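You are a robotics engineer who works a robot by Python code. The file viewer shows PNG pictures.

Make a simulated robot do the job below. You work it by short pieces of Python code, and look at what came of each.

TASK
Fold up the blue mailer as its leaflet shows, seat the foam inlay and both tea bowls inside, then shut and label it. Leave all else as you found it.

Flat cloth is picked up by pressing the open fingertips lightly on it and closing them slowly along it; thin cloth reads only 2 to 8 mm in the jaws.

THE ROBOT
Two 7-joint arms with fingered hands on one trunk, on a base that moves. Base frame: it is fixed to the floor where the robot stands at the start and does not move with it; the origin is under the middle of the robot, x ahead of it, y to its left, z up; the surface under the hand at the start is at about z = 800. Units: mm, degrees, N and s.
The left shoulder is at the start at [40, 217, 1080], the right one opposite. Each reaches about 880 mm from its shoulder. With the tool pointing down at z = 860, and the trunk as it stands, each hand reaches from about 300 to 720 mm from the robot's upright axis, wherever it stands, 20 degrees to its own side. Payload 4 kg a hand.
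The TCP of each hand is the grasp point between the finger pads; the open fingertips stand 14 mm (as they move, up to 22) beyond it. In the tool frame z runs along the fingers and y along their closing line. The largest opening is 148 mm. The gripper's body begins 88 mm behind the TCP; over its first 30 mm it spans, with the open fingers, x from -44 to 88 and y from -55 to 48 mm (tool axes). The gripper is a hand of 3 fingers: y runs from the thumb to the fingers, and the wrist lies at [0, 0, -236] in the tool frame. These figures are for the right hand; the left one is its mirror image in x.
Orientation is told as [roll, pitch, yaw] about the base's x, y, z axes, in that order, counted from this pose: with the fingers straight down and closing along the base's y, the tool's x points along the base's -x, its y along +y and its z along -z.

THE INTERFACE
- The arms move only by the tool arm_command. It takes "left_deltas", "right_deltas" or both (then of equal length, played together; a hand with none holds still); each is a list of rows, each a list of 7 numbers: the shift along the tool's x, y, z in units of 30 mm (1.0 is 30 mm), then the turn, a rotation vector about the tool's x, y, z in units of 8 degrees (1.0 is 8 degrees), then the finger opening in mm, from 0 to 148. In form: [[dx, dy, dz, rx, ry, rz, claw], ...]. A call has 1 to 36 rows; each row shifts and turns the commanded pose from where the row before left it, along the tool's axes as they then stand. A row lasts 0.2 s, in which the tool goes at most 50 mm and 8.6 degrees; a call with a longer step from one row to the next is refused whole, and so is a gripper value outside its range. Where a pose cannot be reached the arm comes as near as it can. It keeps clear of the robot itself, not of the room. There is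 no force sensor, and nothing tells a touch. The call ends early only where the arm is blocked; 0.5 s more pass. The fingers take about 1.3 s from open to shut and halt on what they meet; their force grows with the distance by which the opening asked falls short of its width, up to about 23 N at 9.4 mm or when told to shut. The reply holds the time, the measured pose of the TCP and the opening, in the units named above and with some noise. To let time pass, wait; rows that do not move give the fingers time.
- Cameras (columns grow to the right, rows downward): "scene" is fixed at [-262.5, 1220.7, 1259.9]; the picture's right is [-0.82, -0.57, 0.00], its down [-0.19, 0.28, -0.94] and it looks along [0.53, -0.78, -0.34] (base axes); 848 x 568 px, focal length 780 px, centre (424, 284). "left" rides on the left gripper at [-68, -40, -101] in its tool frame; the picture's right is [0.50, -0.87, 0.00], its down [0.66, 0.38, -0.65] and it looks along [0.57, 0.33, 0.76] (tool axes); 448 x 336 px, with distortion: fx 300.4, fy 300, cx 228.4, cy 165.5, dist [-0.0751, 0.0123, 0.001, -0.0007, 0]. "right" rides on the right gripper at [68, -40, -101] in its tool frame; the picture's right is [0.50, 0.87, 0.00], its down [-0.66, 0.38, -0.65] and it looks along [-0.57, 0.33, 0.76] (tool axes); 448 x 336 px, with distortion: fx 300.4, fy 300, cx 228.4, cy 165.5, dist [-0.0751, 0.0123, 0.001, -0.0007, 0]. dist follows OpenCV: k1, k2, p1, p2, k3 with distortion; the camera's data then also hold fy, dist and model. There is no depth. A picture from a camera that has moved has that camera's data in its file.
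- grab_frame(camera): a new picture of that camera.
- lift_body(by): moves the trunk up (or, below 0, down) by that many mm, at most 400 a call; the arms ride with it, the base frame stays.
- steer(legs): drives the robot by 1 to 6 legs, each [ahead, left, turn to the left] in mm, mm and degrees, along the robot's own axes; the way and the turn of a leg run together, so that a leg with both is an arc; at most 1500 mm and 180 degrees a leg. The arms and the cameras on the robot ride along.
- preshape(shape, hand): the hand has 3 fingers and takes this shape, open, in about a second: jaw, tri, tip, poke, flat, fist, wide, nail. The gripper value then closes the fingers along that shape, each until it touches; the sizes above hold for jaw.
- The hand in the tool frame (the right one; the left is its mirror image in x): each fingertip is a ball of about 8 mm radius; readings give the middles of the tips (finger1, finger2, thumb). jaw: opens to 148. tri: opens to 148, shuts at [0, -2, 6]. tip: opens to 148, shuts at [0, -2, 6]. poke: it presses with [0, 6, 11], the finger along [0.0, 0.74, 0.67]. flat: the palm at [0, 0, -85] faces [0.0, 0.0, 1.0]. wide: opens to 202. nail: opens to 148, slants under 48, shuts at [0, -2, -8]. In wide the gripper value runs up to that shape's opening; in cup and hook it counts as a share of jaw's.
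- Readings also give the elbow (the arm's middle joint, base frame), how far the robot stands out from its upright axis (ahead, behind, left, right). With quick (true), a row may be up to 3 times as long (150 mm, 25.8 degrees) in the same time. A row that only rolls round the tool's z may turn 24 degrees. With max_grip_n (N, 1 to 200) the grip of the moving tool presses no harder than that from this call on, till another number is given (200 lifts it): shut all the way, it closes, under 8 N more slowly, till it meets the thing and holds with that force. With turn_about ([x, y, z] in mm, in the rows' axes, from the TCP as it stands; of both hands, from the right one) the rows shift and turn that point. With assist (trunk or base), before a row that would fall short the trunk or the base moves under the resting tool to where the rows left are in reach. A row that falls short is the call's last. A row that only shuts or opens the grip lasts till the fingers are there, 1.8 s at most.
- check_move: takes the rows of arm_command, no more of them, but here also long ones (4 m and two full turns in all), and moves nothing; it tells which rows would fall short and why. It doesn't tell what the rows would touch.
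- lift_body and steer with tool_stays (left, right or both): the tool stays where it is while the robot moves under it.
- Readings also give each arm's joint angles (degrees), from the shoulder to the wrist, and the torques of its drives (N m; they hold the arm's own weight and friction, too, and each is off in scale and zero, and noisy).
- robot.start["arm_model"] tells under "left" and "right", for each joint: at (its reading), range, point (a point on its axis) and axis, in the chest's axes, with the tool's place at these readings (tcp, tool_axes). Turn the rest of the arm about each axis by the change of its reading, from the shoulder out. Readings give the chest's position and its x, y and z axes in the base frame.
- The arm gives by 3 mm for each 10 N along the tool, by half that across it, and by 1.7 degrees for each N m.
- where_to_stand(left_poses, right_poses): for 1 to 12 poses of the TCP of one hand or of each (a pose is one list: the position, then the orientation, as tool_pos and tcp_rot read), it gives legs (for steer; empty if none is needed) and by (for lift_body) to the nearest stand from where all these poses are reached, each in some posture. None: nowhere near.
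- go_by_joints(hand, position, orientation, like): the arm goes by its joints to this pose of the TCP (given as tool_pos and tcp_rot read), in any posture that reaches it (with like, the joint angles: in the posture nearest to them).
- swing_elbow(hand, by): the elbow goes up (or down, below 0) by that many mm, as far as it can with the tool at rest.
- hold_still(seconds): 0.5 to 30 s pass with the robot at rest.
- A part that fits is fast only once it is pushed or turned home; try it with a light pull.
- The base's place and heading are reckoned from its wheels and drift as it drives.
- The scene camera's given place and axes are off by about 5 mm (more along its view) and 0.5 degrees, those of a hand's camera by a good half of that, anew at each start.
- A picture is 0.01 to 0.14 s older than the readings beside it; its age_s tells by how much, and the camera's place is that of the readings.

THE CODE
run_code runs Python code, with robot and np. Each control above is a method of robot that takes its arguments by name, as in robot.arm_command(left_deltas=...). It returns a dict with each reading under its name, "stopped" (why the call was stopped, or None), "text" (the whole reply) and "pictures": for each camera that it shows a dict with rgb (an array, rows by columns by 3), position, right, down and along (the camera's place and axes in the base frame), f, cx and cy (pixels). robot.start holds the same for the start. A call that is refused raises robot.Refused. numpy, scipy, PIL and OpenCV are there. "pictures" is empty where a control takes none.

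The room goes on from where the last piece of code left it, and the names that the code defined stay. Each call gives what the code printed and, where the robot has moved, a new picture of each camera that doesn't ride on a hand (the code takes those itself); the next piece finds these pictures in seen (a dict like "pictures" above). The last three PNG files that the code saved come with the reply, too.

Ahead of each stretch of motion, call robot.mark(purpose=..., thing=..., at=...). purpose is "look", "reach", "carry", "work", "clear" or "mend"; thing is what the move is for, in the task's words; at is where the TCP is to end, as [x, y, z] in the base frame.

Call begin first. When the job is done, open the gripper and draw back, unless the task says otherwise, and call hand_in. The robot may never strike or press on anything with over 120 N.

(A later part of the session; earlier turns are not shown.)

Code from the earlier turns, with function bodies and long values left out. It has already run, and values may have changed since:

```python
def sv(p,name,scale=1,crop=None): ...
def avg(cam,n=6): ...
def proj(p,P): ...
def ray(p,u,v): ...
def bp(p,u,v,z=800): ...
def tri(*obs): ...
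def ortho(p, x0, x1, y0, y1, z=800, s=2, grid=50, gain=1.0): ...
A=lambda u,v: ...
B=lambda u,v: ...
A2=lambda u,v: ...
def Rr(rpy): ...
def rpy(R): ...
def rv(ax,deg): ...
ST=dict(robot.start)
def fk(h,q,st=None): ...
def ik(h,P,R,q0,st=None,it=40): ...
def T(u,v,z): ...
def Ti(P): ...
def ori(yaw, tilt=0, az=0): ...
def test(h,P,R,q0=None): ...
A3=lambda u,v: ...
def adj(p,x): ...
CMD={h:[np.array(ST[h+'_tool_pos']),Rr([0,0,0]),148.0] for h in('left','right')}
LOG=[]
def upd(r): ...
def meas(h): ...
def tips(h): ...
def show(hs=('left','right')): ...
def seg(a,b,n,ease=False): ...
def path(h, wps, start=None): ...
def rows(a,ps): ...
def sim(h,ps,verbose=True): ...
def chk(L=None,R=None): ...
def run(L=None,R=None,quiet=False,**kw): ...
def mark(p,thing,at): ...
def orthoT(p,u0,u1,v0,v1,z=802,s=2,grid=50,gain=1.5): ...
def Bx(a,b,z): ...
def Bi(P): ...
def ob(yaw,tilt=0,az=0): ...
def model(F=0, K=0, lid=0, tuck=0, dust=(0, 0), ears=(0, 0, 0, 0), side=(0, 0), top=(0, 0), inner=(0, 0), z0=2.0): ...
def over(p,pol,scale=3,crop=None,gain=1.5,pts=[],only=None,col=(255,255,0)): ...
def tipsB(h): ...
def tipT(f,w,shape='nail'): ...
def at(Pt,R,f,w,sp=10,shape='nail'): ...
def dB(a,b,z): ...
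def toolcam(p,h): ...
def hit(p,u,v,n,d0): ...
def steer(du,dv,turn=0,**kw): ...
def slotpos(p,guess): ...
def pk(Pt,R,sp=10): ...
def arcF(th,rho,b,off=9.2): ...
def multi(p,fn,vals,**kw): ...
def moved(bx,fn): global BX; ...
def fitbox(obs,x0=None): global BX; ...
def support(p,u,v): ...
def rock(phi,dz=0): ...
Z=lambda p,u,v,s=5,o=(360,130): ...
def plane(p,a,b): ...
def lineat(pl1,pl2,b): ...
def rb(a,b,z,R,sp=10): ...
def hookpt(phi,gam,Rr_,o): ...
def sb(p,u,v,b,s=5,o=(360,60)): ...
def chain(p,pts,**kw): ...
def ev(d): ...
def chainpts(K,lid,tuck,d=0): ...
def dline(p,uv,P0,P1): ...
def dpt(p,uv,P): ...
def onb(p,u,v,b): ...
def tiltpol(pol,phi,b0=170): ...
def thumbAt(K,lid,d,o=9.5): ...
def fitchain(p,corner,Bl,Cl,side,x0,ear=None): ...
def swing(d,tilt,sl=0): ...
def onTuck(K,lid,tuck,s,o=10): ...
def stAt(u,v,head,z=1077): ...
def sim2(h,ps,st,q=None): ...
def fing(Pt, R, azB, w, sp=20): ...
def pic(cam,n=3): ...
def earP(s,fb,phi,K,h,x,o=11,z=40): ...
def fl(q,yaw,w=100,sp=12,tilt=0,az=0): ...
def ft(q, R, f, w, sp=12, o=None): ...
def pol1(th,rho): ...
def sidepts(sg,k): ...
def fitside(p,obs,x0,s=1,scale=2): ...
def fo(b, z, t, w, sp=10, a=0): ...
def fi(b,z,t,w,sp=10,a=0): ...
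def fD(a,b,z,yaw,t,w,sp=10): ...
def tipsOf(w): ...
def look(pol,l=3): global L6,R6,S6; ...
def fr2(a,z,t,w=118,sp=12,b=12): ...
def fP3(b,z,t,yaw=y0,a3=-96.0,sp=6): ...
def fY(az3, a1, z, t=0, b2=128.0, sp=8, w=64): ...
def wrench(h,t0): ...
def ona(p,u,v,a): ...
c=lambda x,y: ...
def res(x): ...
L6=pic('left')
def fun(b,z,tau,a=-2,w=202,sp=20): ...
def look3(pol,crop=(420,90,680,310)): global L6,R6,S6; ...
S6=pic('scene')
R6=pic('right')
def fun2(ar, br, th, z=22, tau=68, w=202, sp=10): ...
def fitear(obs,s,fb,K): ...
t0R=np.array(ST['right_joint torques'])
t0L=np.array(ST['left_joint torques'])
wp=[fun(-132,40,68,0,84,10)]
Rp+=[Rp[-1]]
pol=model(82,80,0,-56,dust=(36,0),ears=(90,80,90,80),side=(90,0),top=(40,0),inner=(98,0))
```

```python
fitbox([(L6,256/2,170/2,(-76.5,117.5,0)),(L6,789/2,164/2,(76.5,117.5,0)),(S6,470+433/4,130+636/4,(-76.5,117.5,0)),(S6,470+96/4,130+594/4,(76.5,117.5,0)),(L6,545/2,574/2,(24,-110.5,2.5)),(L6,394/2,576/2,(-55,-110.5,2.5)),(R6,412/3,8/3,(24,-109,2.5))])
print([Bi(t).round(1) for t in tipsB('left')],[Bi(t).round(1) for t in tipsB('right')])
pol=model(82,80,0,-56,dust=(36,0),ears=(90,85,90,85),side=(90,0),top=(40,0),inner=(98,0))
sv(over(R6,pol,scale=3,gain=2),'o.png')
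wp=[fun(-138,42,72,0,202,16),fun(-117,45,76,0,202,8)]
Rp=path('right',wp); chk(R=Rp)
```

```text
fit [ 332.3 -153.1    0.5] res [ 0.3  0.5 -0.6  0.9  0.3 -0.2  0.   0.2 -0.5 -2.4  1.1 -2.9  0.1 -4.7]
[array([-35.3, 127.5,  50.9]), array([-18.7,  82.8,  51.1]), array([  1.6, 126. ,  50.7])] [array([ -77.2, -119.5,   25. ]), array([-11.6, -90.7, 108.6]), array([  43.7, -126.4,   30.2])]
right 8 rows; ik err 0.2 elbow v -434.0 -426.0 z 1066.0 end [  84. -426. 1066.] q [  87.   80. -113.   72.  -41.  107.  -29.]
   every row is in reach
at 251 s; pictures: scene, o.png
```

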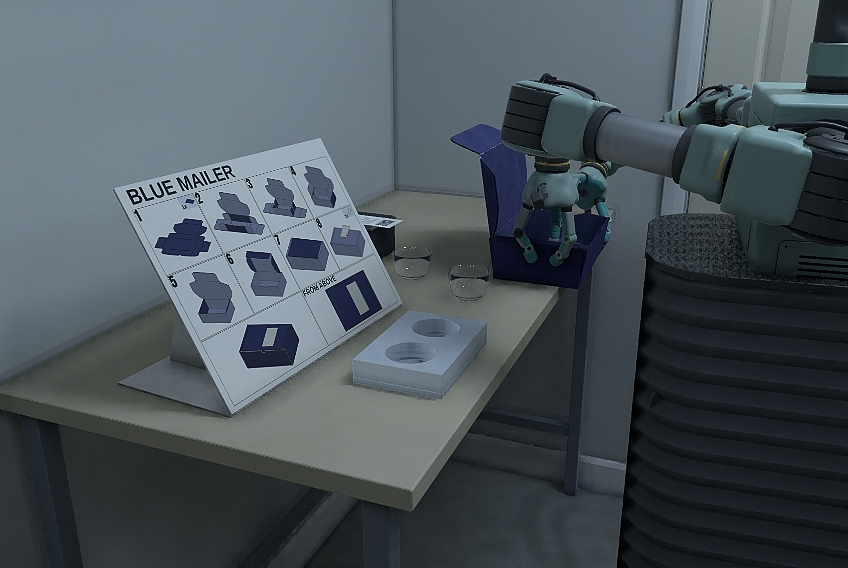

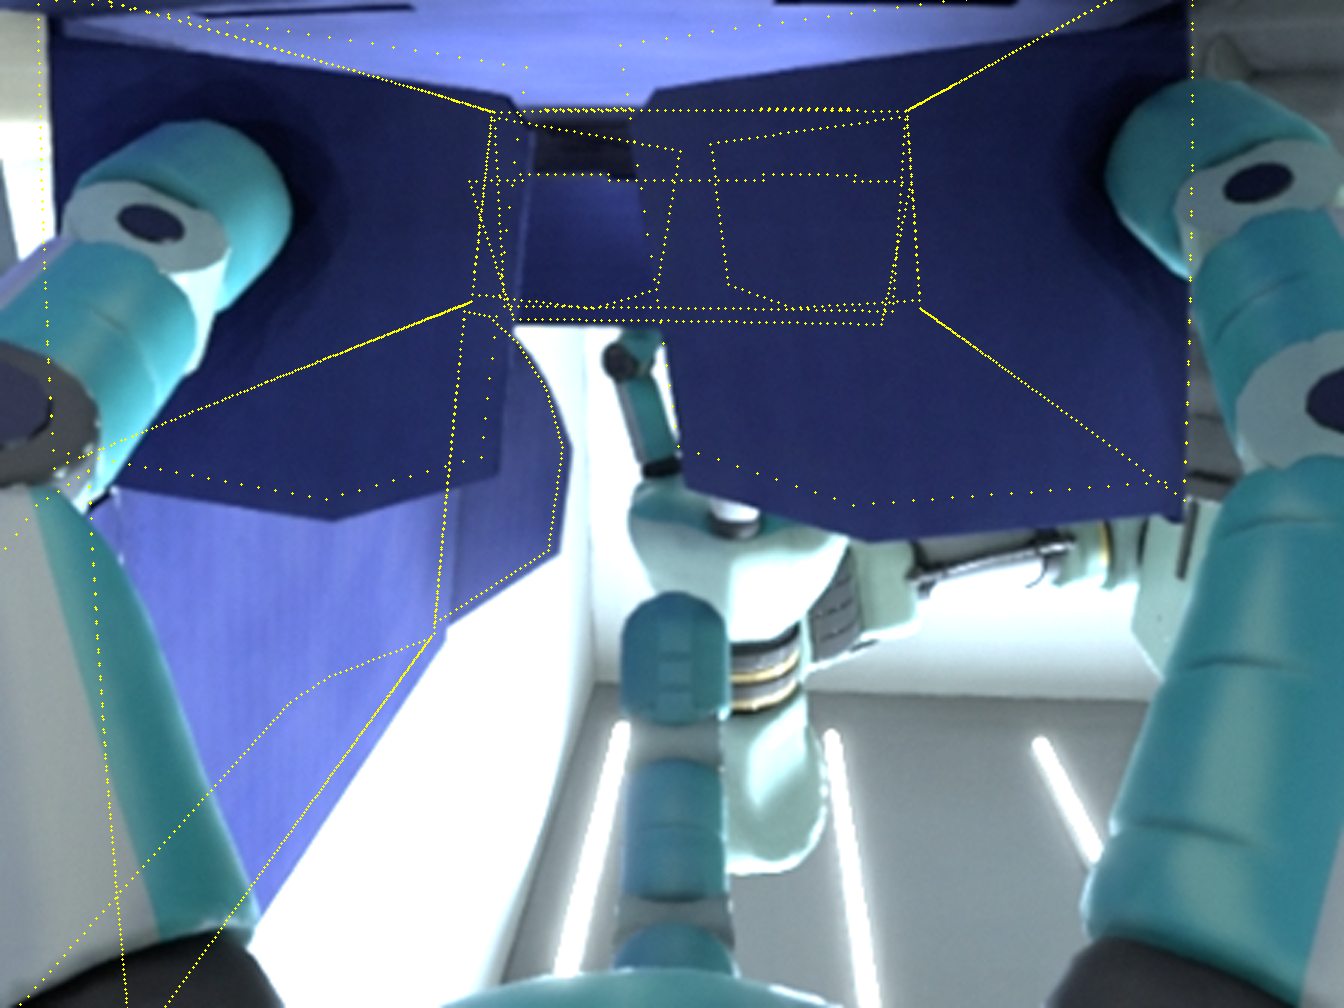

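```python
mark('reach','blue mailer: corners of front and back wall',wp[-1][0])
run(R=Rp); print(wrench('right',t0R),wrench('left',t0L))
pol=model(82,80,0,-56,dust=(36,0),ears=(90,48,90,68),side=(90,0),top=(40,0),inner=(98,0))
look3(pol,crop=(470,130,680,300))
```

```text
>> ["right joints allow a turn about the tool's z of: [210.0, -140.0]"]
right uvz [ 334.2 -244.   892.8] err [ 1.1  1.3 -2.2] rot err [-0.4  0.   0.7] w 201.6 elbow [  85. -422. 1066.]
   q [86.1, 79.8, -111.8, 71.9, -41.8, 107.3, -29.4] tq [10.53, -2.54, 7.59, 0.63, 1.5, 0.92, -0.32]
   tips [[237.2, -272.1, 841.8], [333.5, -227.9, 1002.0], [428.8, -269.3, 843.5]]
(array([-1.6,  5.6,  3.7]), array([-0.55, -0.03, -0.96])) (array([-2. , -0.5,  0.9]), array([-0.53, -0.43,  0.03]))
[array([-36.4, 126.1,  52.6]), array([-20.3,  81.1,  52.1]), array([ -0.3, 125.1,  51.7])] [array([ -96. , -118.2,   41.8]), array([  0.7, -74.8, 202. ]), array([  95.5, -116.9,   43.5])]
at 254 s; pictures: scene, l.png, s.png, o.png
```

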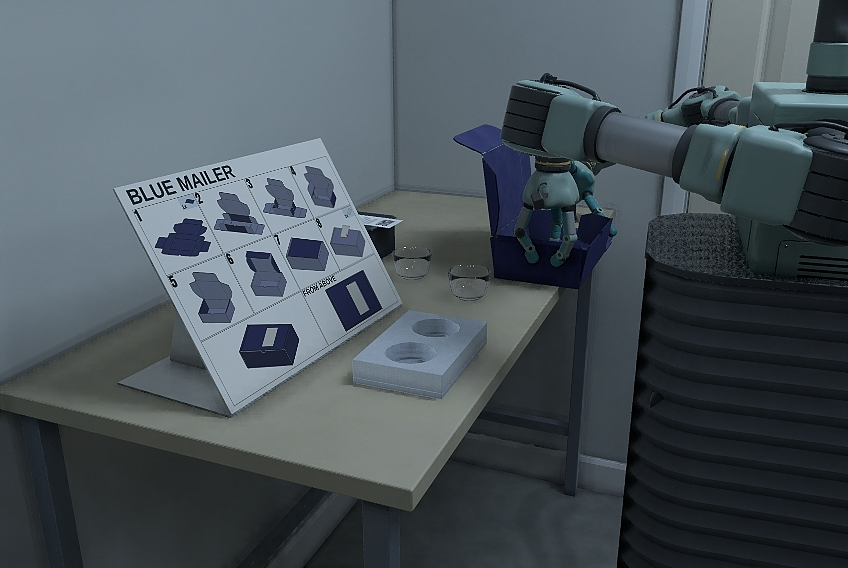

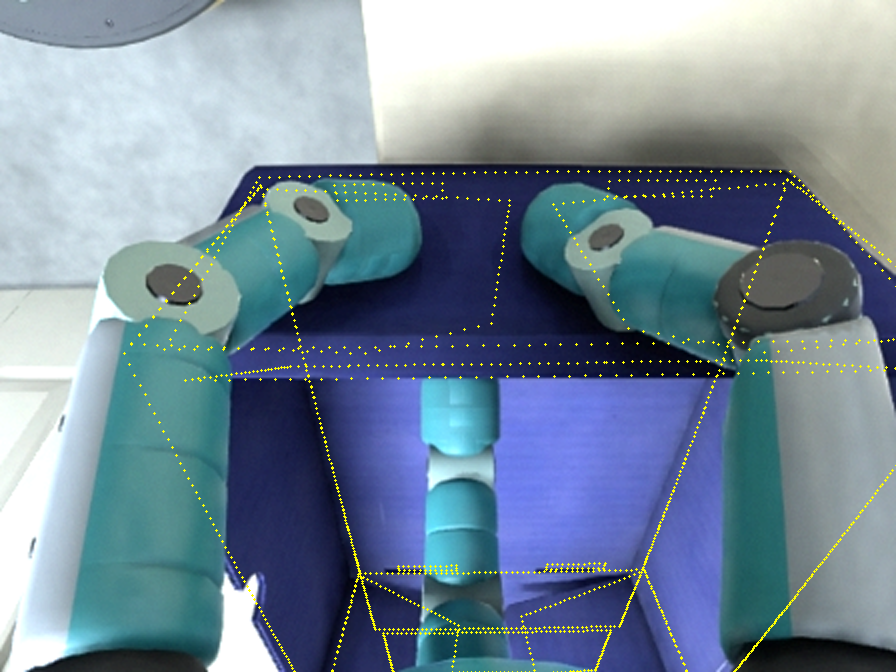

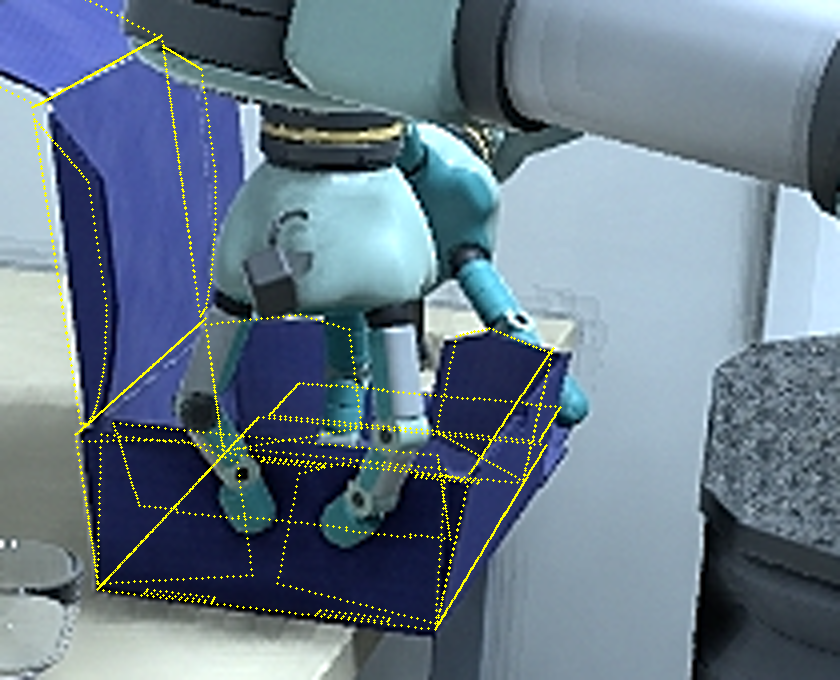

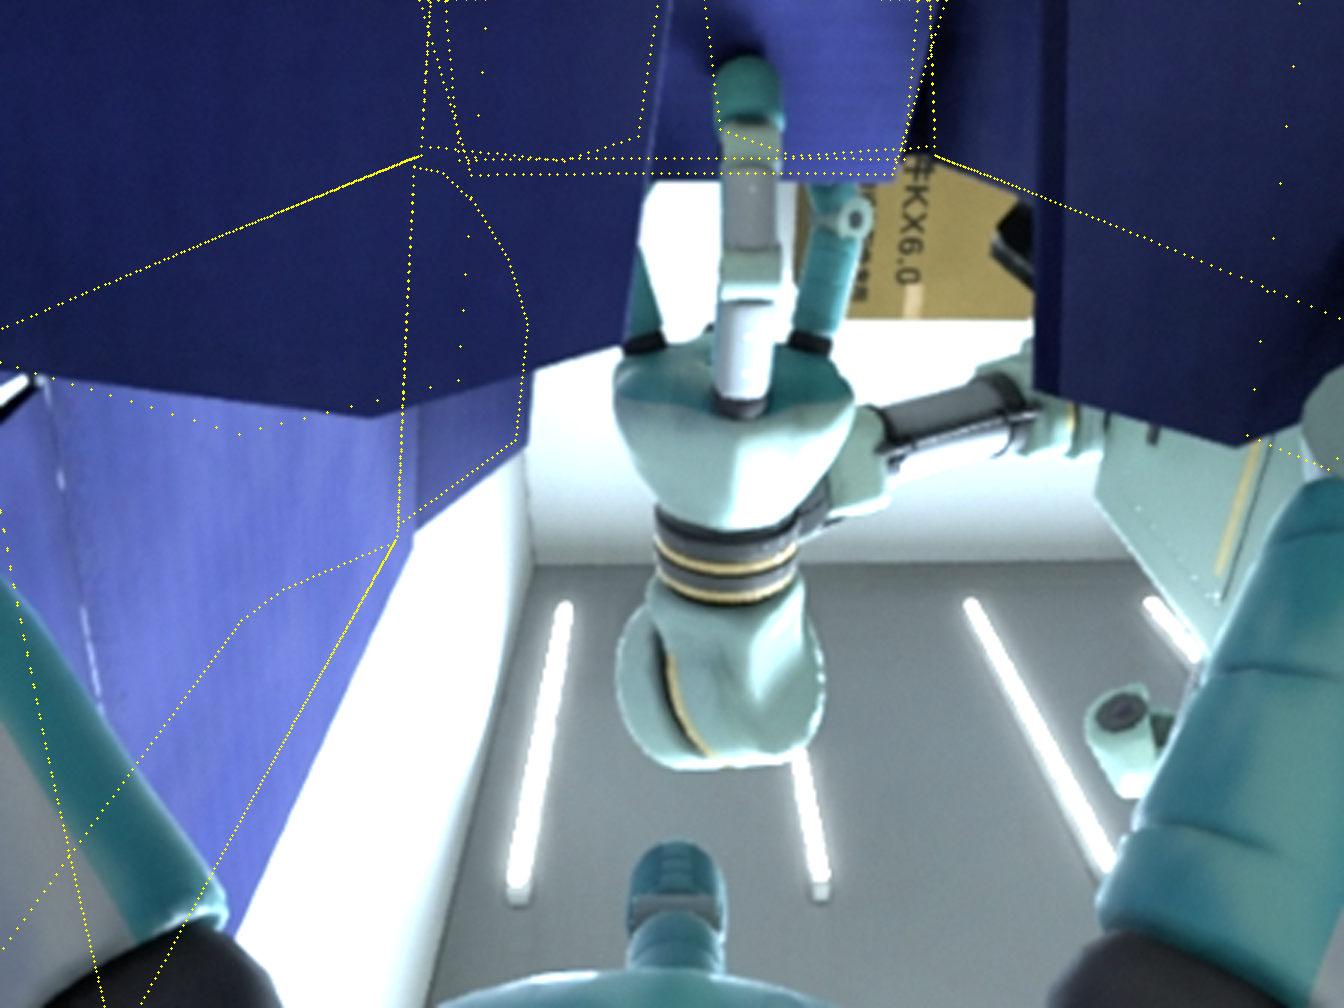

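```python
fitbox([(L6,252/2,165/2,(-76.5,117.5,0)),(L6,790/2,170/2,(76.5,117.5,0)),(S6,470+436/4,130+634/4,(-76.5,117.5,0)),(S6,470+98/4,130+592/4,(76.5,117.5,0)),(L6,537/2,571/2,(24,-110.5,2.5)),(L6,386/2,570/2,(-55,-110.5,2.5))])
print([Bi(t).round(1) for t in tipsB('left')],[Bi(t).round(1) for t in tipsB('right')], ST['left_width'],Bi(CMD['left'][0]))
db=Bx(0,1,0)-Bx(0,0,0)
Lp=path('left',[(CMD['left'][0]-2*db,None,48)])
w0=fun(-115,45,76,0,202,8)
Rp=path('right',[w0]); Rp+=[Rp[-1]]
Rp+=[[w0[0],w0[1],160.]]*6
mark('work','blue mailer: front and back walls upright',w0[0])
run(L=Lp,R=Rp); print(wrench('right',t0R),wrench('left',t0L))
pol=model(82,80,0,-56,dust=(36,0),ears=(90,56,90,80),side=(90,0),top=(40,0),inner=(98,0))
look3(pol,crop=(470,130,680,300))
```

```text
fit [ 329.  -153.5   -0.9] res [ 1.3  0.1 -1.4  0.1 -0.2  0.5  0.2  0.4 -0.7 -1.1  0.9 -0.7]
[array([-36. , 125.6,  52.6]), array([-18.8,  81. ,  52.1]), array([1.000e-01, 1.254e+02, 5.170e+01])] [array([ -89.9, -120. ,   41.8]), array([  5.7, -74.4, 202. ]), array([ 101.5, -114.3,   43.5])] 33.5 [-20.72340211 110.05026373  57.        ]
>> ["left joints allow a turn about the tool's z of: [260.0, -90.0]", "right joints allow a turn about the tool's z of: [200.0, -140.0]"]
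left uvz [309.7 -41.2 856.8] err [-0.2  3.9 -0.2] rot err [0.1 0.3 0.1] w 44.4 elbow [ 262.  239. 1129.]
   q [97.9, -19.3, -97.7, 74.4, -110.2, 98.7, 86.4] tq [16.61, 0.08, 8.41, -0.56, 0.29, -0.95, -0.13]
   tips [[287.9, -25.2, 850.9], [309.7, -75.8, 850.9], [334.1, -27.7, 852.2]]
right uvz [ 328.4 -242.   894.5] err [ 0.8  1.7 -0.5] rot err [-0.4 -0.1  0.4] w 175.3 elbow [  70. -426. 1070.]
   q [86.1, 81.8, -111.5, 74.9, -40.2, 103.8, -27.3] tq [9.09, -2.39, 8.18, 1.85, 1.86, 1.19, -0.29]
   tips [[232.8, -264.8, 844.2], [328.1, -217.5, 974.3], [410.9, -257.7, 849.9]]
(array([3.1, 0.8, 4.7]), array([-1.04,  0.43,  0.27])) (array([-3.7,  4. , -1.1]), array([-1.1 , -0.62,  0.05]))
[array([-43. , 127.6,  50.9]), array([-20.5,  77.4,  50.9]), array([  3.2, 125.8,  52.2])] [array([ -94.5, -112.7,   44.2]), array([ 1.000e-01, -6.400e+01,  1.743e+02]), array([  83.5, -103. ,   49.9])]
at 257 s; pictures: scene, l.png, s.png, o.png
```

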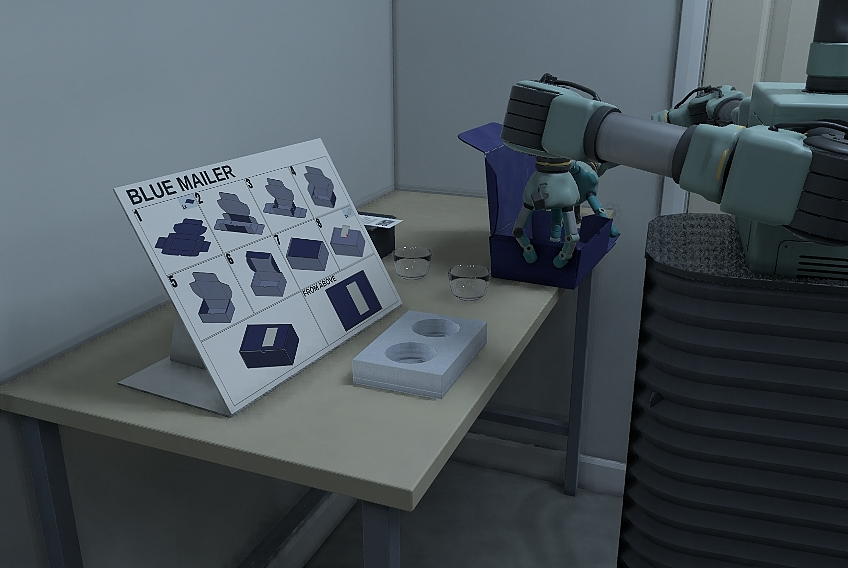

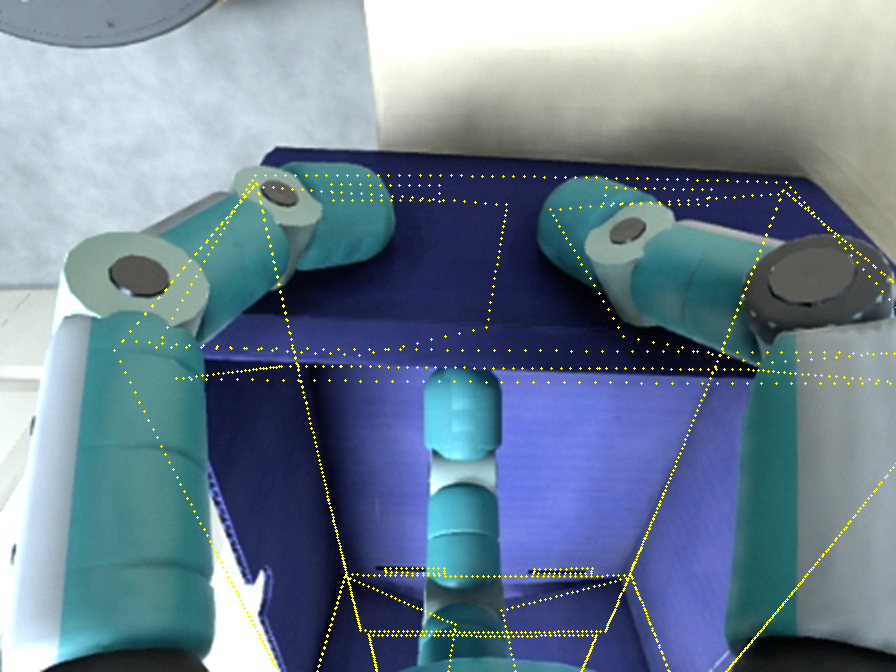

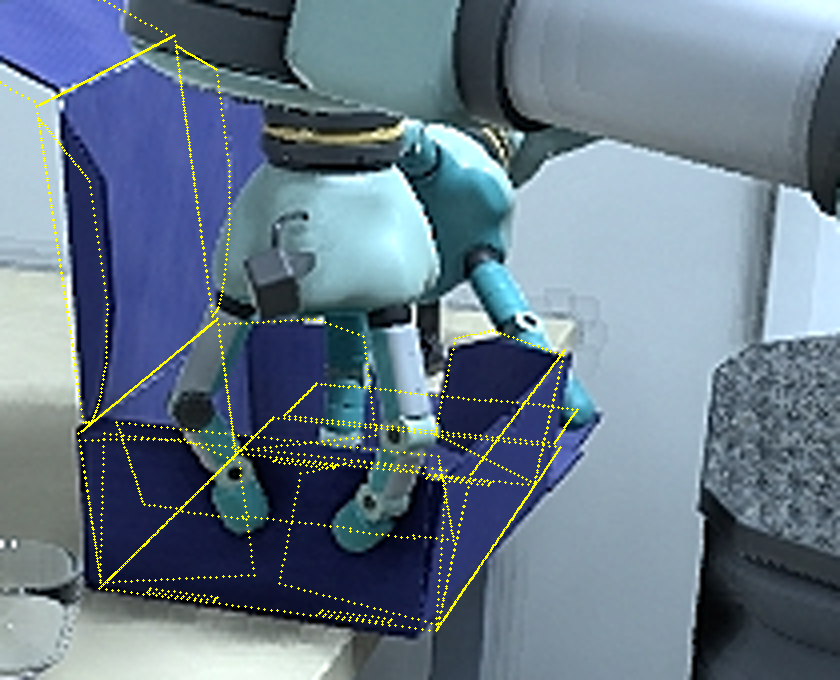

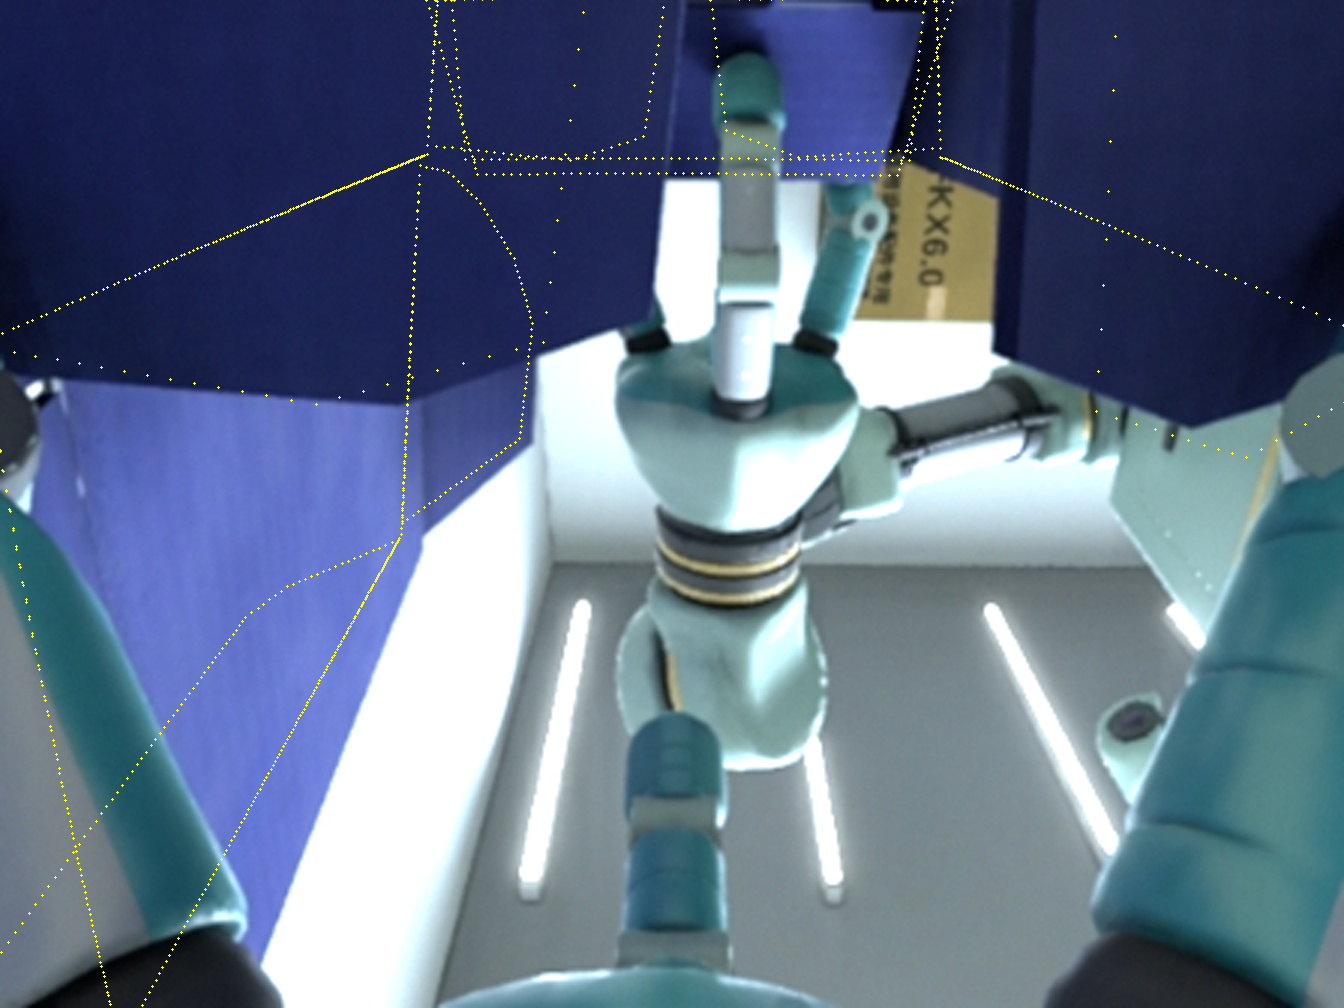

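```python
fitbox([(L6,275/2,147/2,(-76.5,117.5,0)),(L6,805/2,179/2,(76.5,117.5,0)),(S6,470+417/4,130+636/4,(-76.5,117.5,0)),(S6,470+86/4,130+587/4,(76.5,117.5,0)),(L6,529/2,572/2,(24,-110.5,2.5)),(L6,378/2,569/2,(-55,-110.5,2.5))])
print([Bi(t).round(1) for t in tipsB('left')],[Bi(t).round(1) for t in tipsB('right')])
pol=model(84,85,0,-56,dust=(36,0),ears=(90,56,90,80),side=(90,0),top=(40,0),inner=(95,0))
S7=pic('scene',8)
sv(over(S7,pol,scale=6,gain=2.4,crop=(470,140,640,300)),'s.png');sv(over(S7,{},scale=6,gain=2.8,crop=(470,140,640,300)),'s2.png');sv(over(R6,pol,scale=3,gain=2),'o.png')
```

```text
fit [ 330.5 -151.4   -3.4] res [ 0.2  0.7  0.   0.2  0.   0.5 -0.   0.9 -0.5 -0.4  0.5 -1.1]
[array([-49.9, 123.4,  50.9]), array([-25.2,  74.2,  50.9]), array([ -3.7, 123.6,  52.2])] [array([ -90.8, -119. ,   44.2]), array([  1.5, -66.2, 174.3]), array([  86.5, -101.5,   49.9])]
at 257 s; pictures: s.png, s2.png, o.png
```

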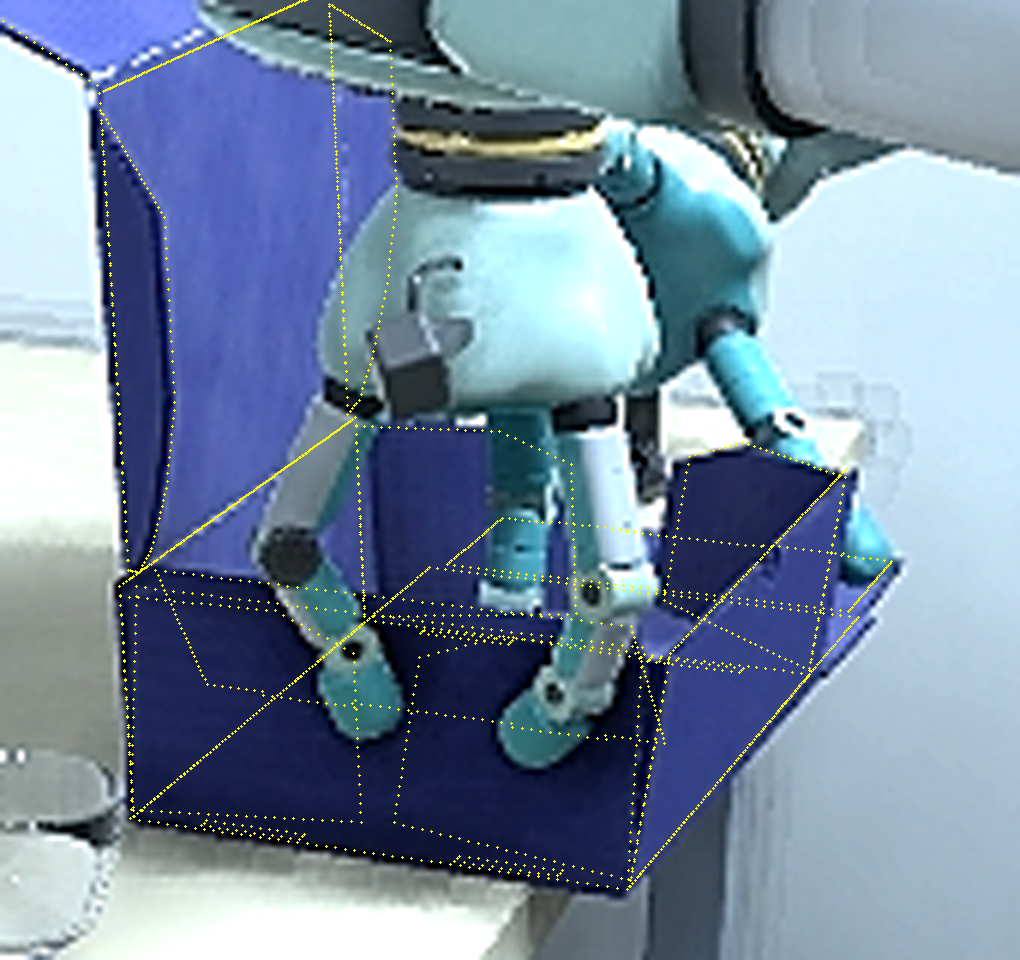

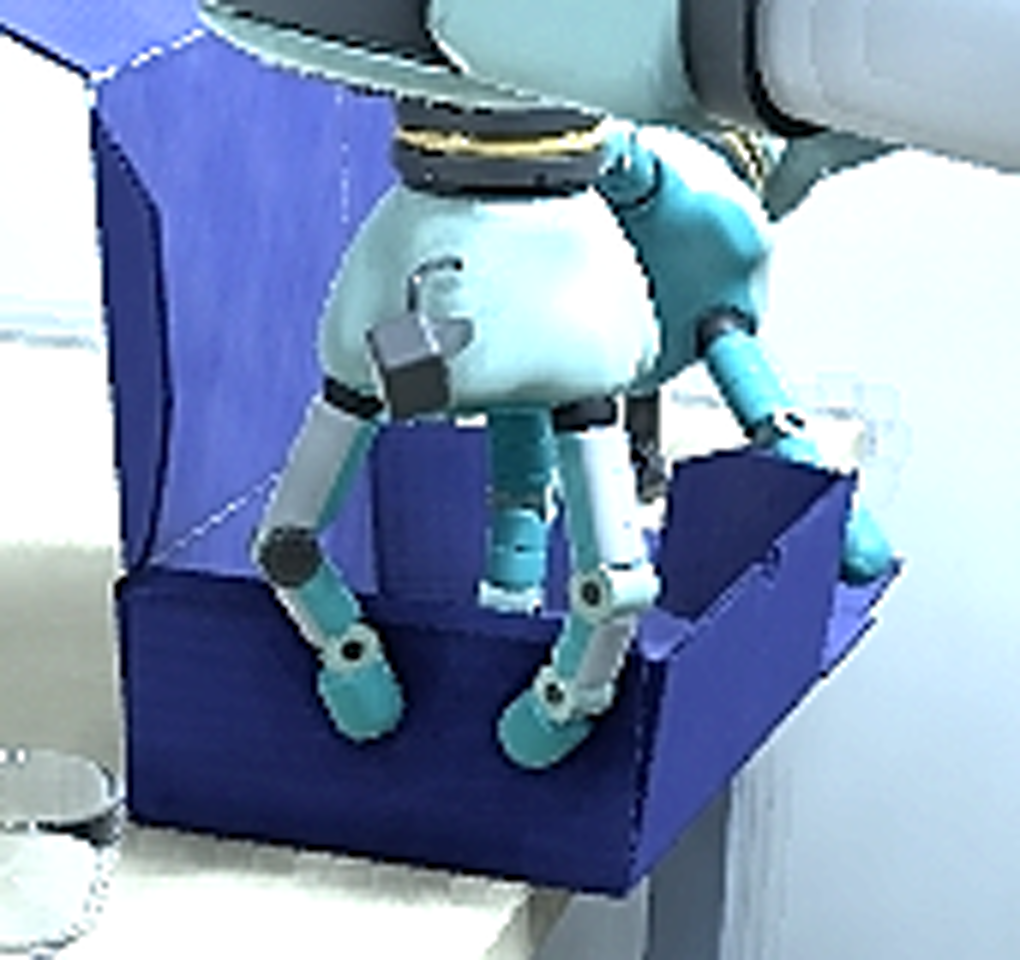

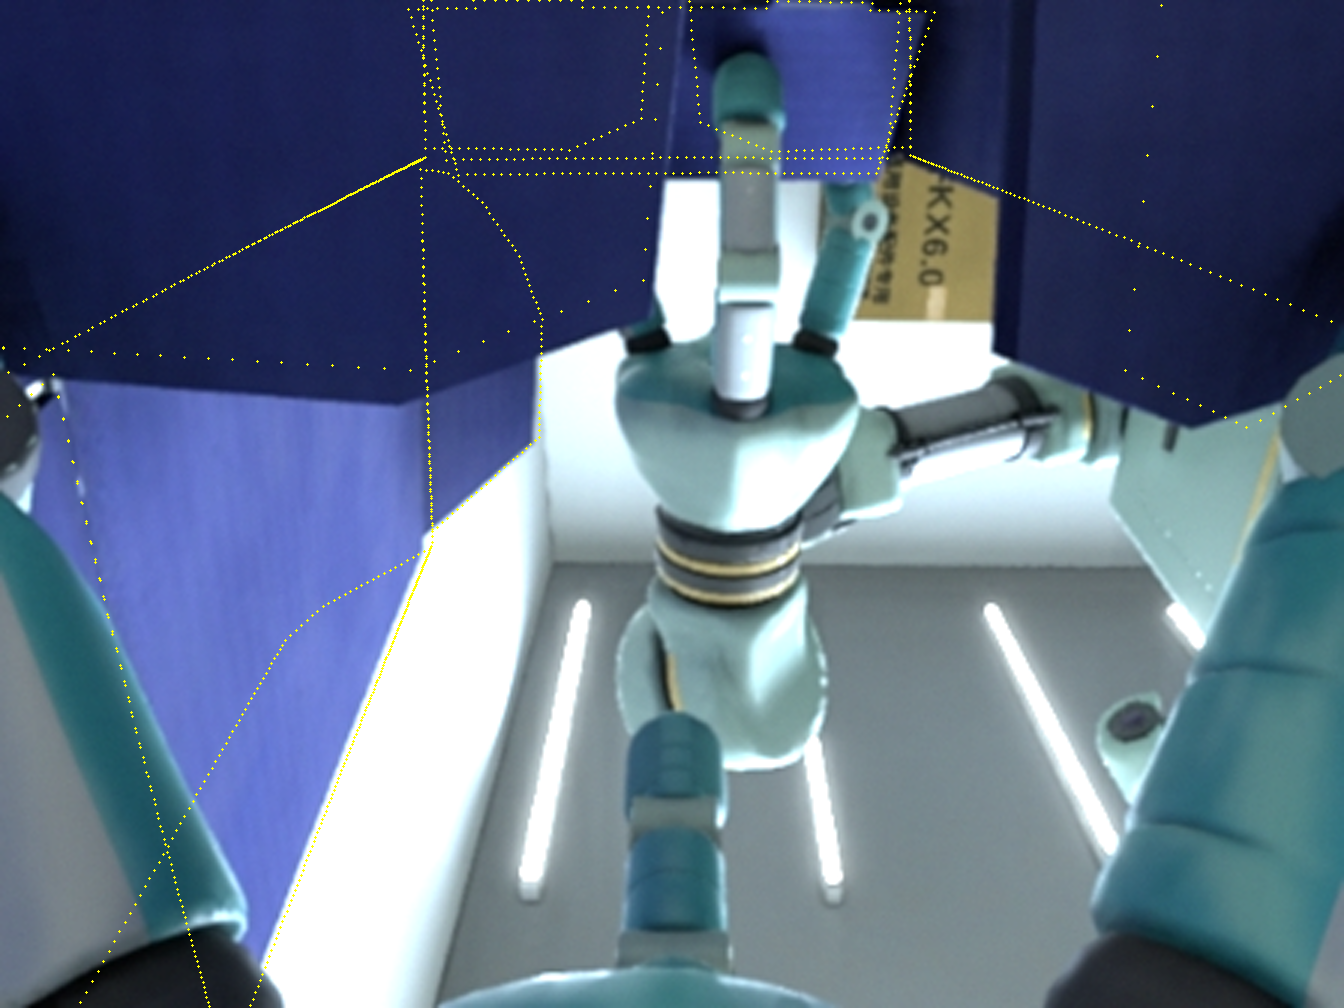

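```python
print(Bi(CMD['left'][0]),Bi(meas('left')[0]))
P,R,_=CMD['left']
Lp=[[P,R,0.]]*2
mark('work','blue mailer: left inner wall down',P)
run(L=Lp,max_grip_n=12); print(wrench('right',t0R),wrench('left',t0L))
pol=model(85,85,0,-56,dust=(36,0),ears=(90,56,90,80),side=(90,0),top=(40,0),inner=(95,0))
look3(pol,crop=(470,130,680,300))
```

```text
[-26.8021257  104.83372701  57.        ] [-27.26232788 108.72922365  56.8       ]
>> ["left joints allow a turn about the tool's z of: [260.0, -90.0]"]
left uvz [309.5 -38.2 855.5] err [-0.4  6.9 -1.5] rot err [0.4 0.2 0.2] w 33.0 elbow [ 262.  239. 1129.]
   q [97.9, -19.2, -97.8, 74.5, -110.2, 98.8, 86.4] tq [16.77, -0.95, 9.96, -0.49, 0.42, -1.67, -0.1]
   tips [[296.0, -27.7, 852.7], [309.9, -59.7, 853.0], [324.7, -29.1, 852.3]]
(array([ 5.9, -2.6,  2.7]), array([-0.49,  0.45,  0.52])) (array([-2.8,  6.4, -2.1]), array([-0.55, -0.51,  0.01]))
[array([-41.7, 121.4,  52.7]), array([-25.9,  90.3,  53. ]), array([-13. , 121.7,  52.3])] [array([ -89.7, -122.7,   41.6]), array([  2.7, -68. , 173. ]), array([  85.9, -104. ,   48.6])]
at 258 s; pictures: scene, l.png, s.png, o.png
```

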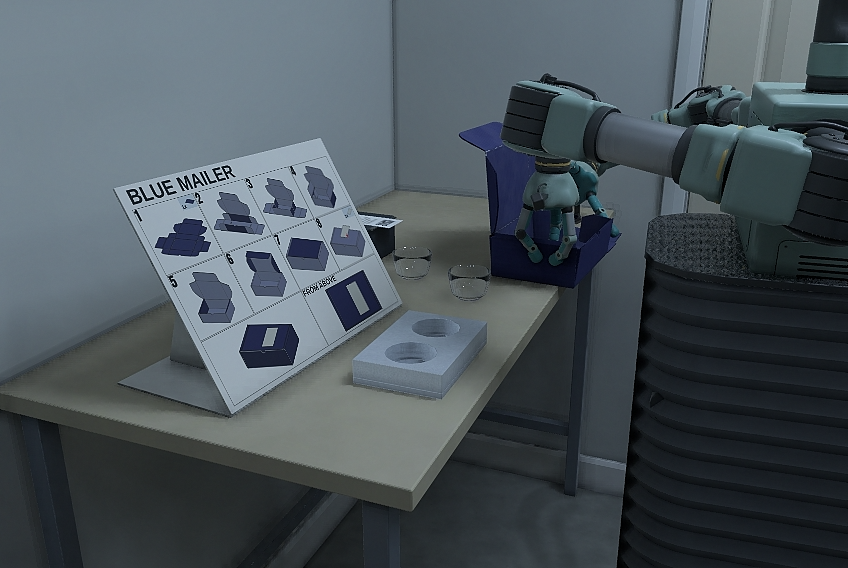

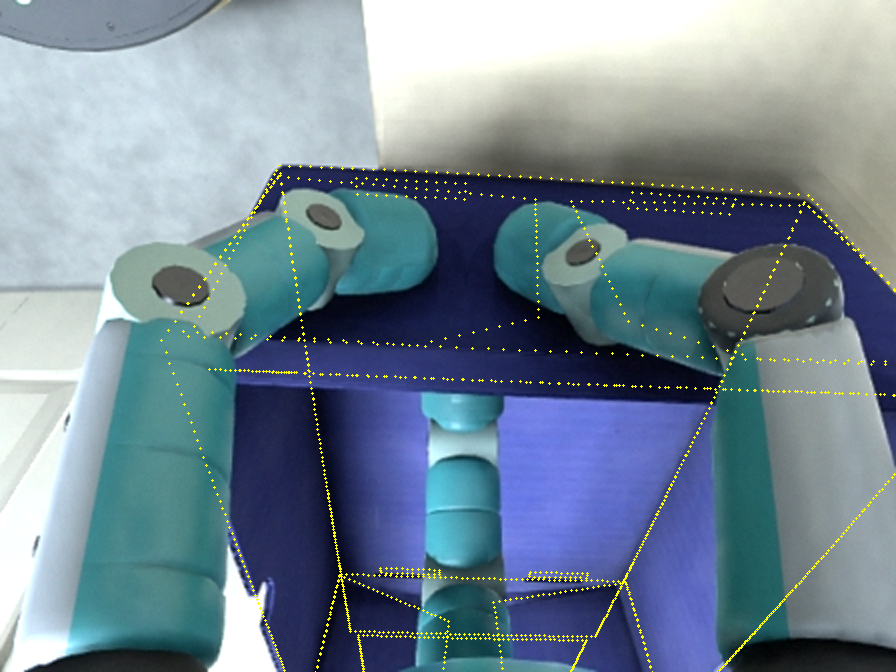

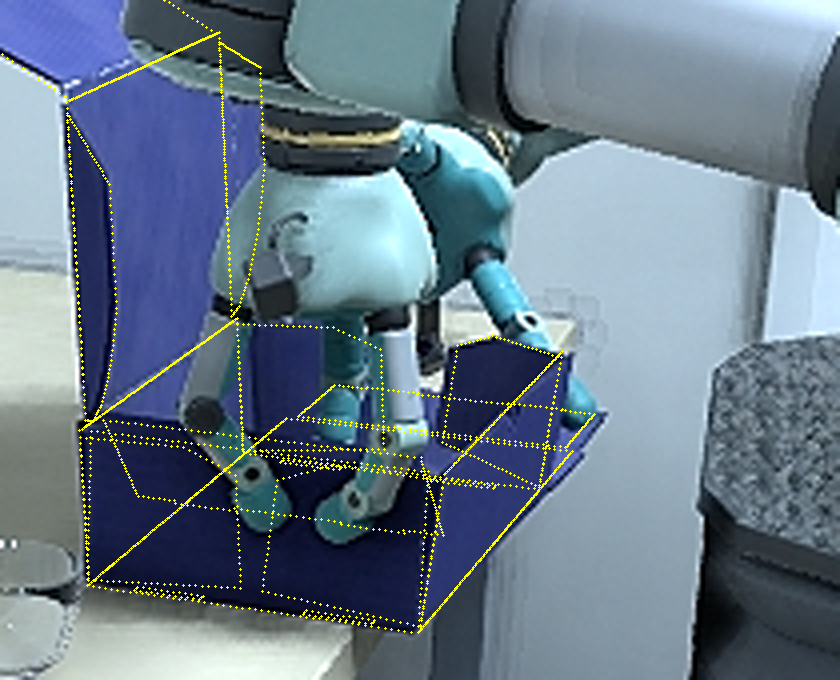

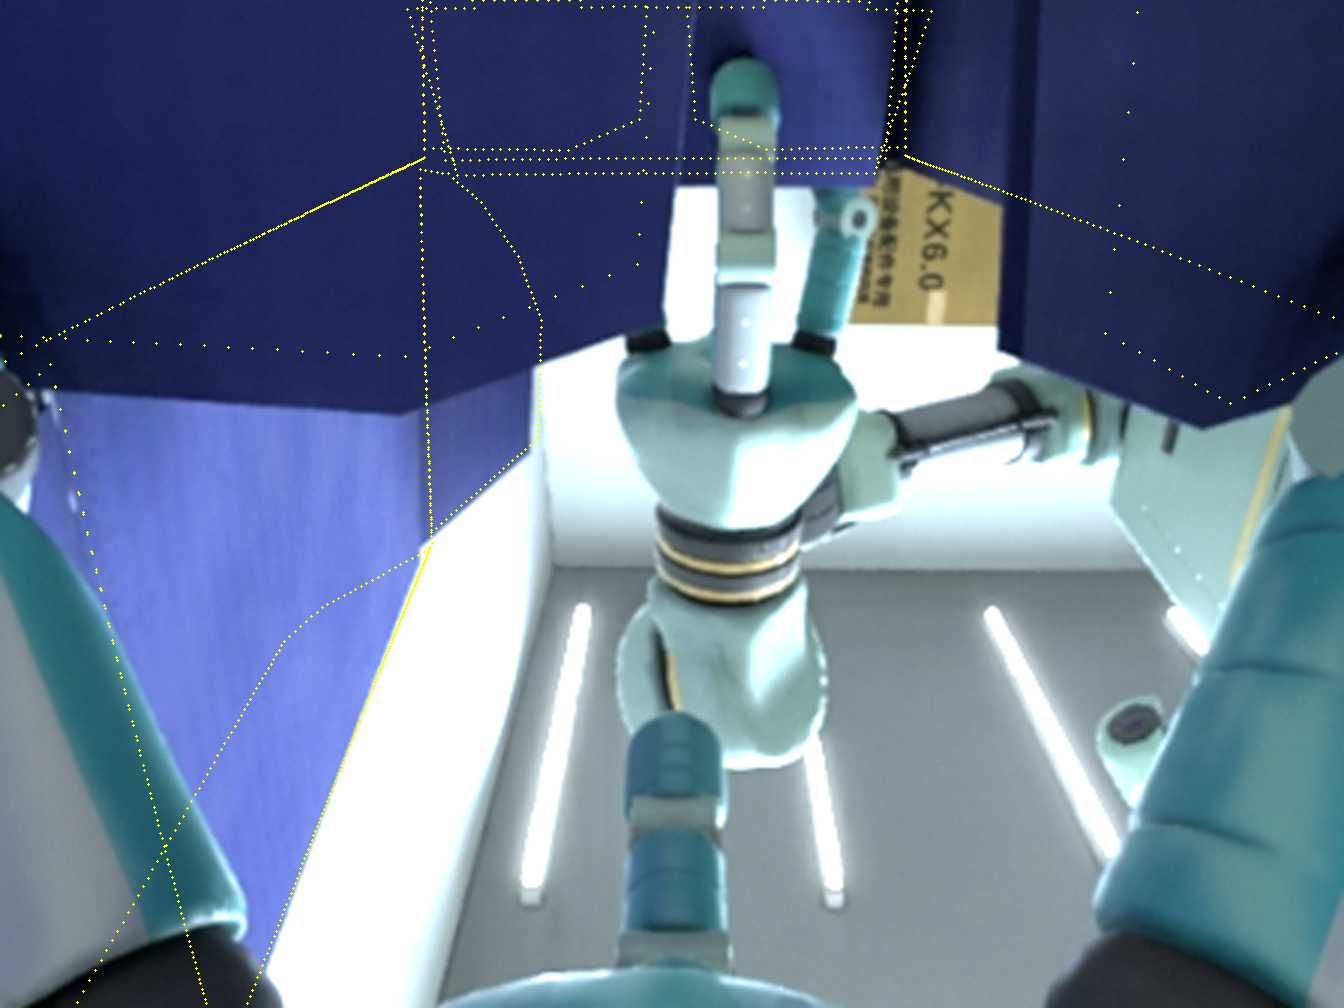

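```python
P,R,_=CMD['left']
Lp=path('left',[(P+[0,0,-26]+1.5*db,R,0,7)]); Lp+=[Lp[-1]]*2
mark('work','blue mailer: left inner wall down',Lp[-1][0])
run(L=Lp,max_grip_n=200); print(wrench('right',t0R),wrench('left',t0L))
pol=model(85,85,0,-56,dust=(36,0),ears=(90,56,90,80),side=(90,0),top=(90,0),inner=(90,0))
look3(pol,crop=(470,130,680,300))
```

```text
>> ["left joints allow a turn about the tool's z of: [260.0, -90.0]"]
left uvz [311.7 -37.9 842.9] err [ 1.7  5.8 11.9] rot err [-0.  -0.4  0.7] w 23.7 elbow [ 266.  236. 1119.]
   q [96.4, -19.1, -98.7, 74.5, -111.3, 97.4, 87.5] tq [6.09, -4.72, 2.82, 1.08, 0.63, -2.23, -0.26]
   tips [[310.4, -31.4, 845.2], [310.3, -49.5, 844.3], [319.8, -32.7, 842.4]]
(array([ 2.1, -3.6,  4.9]), array([-1.14,  0.31, -0.03])) (array([-3.5, 12.6, 27.4]), array([-1.2 , -0.82,  0.15]))
[array([-27.1, 118.6,  45.2]), array([-26.1, 100.5,  44.3]), array([-17.7, 117.8,  42.4])] [array([ -92.6, -123.4,   44.1]), array([  0.8, -68.1, 174.1]), array([  85.2, -103.3,   48.8])]
at 260 s; pictures: scene, l.png, s.png, o.png
```

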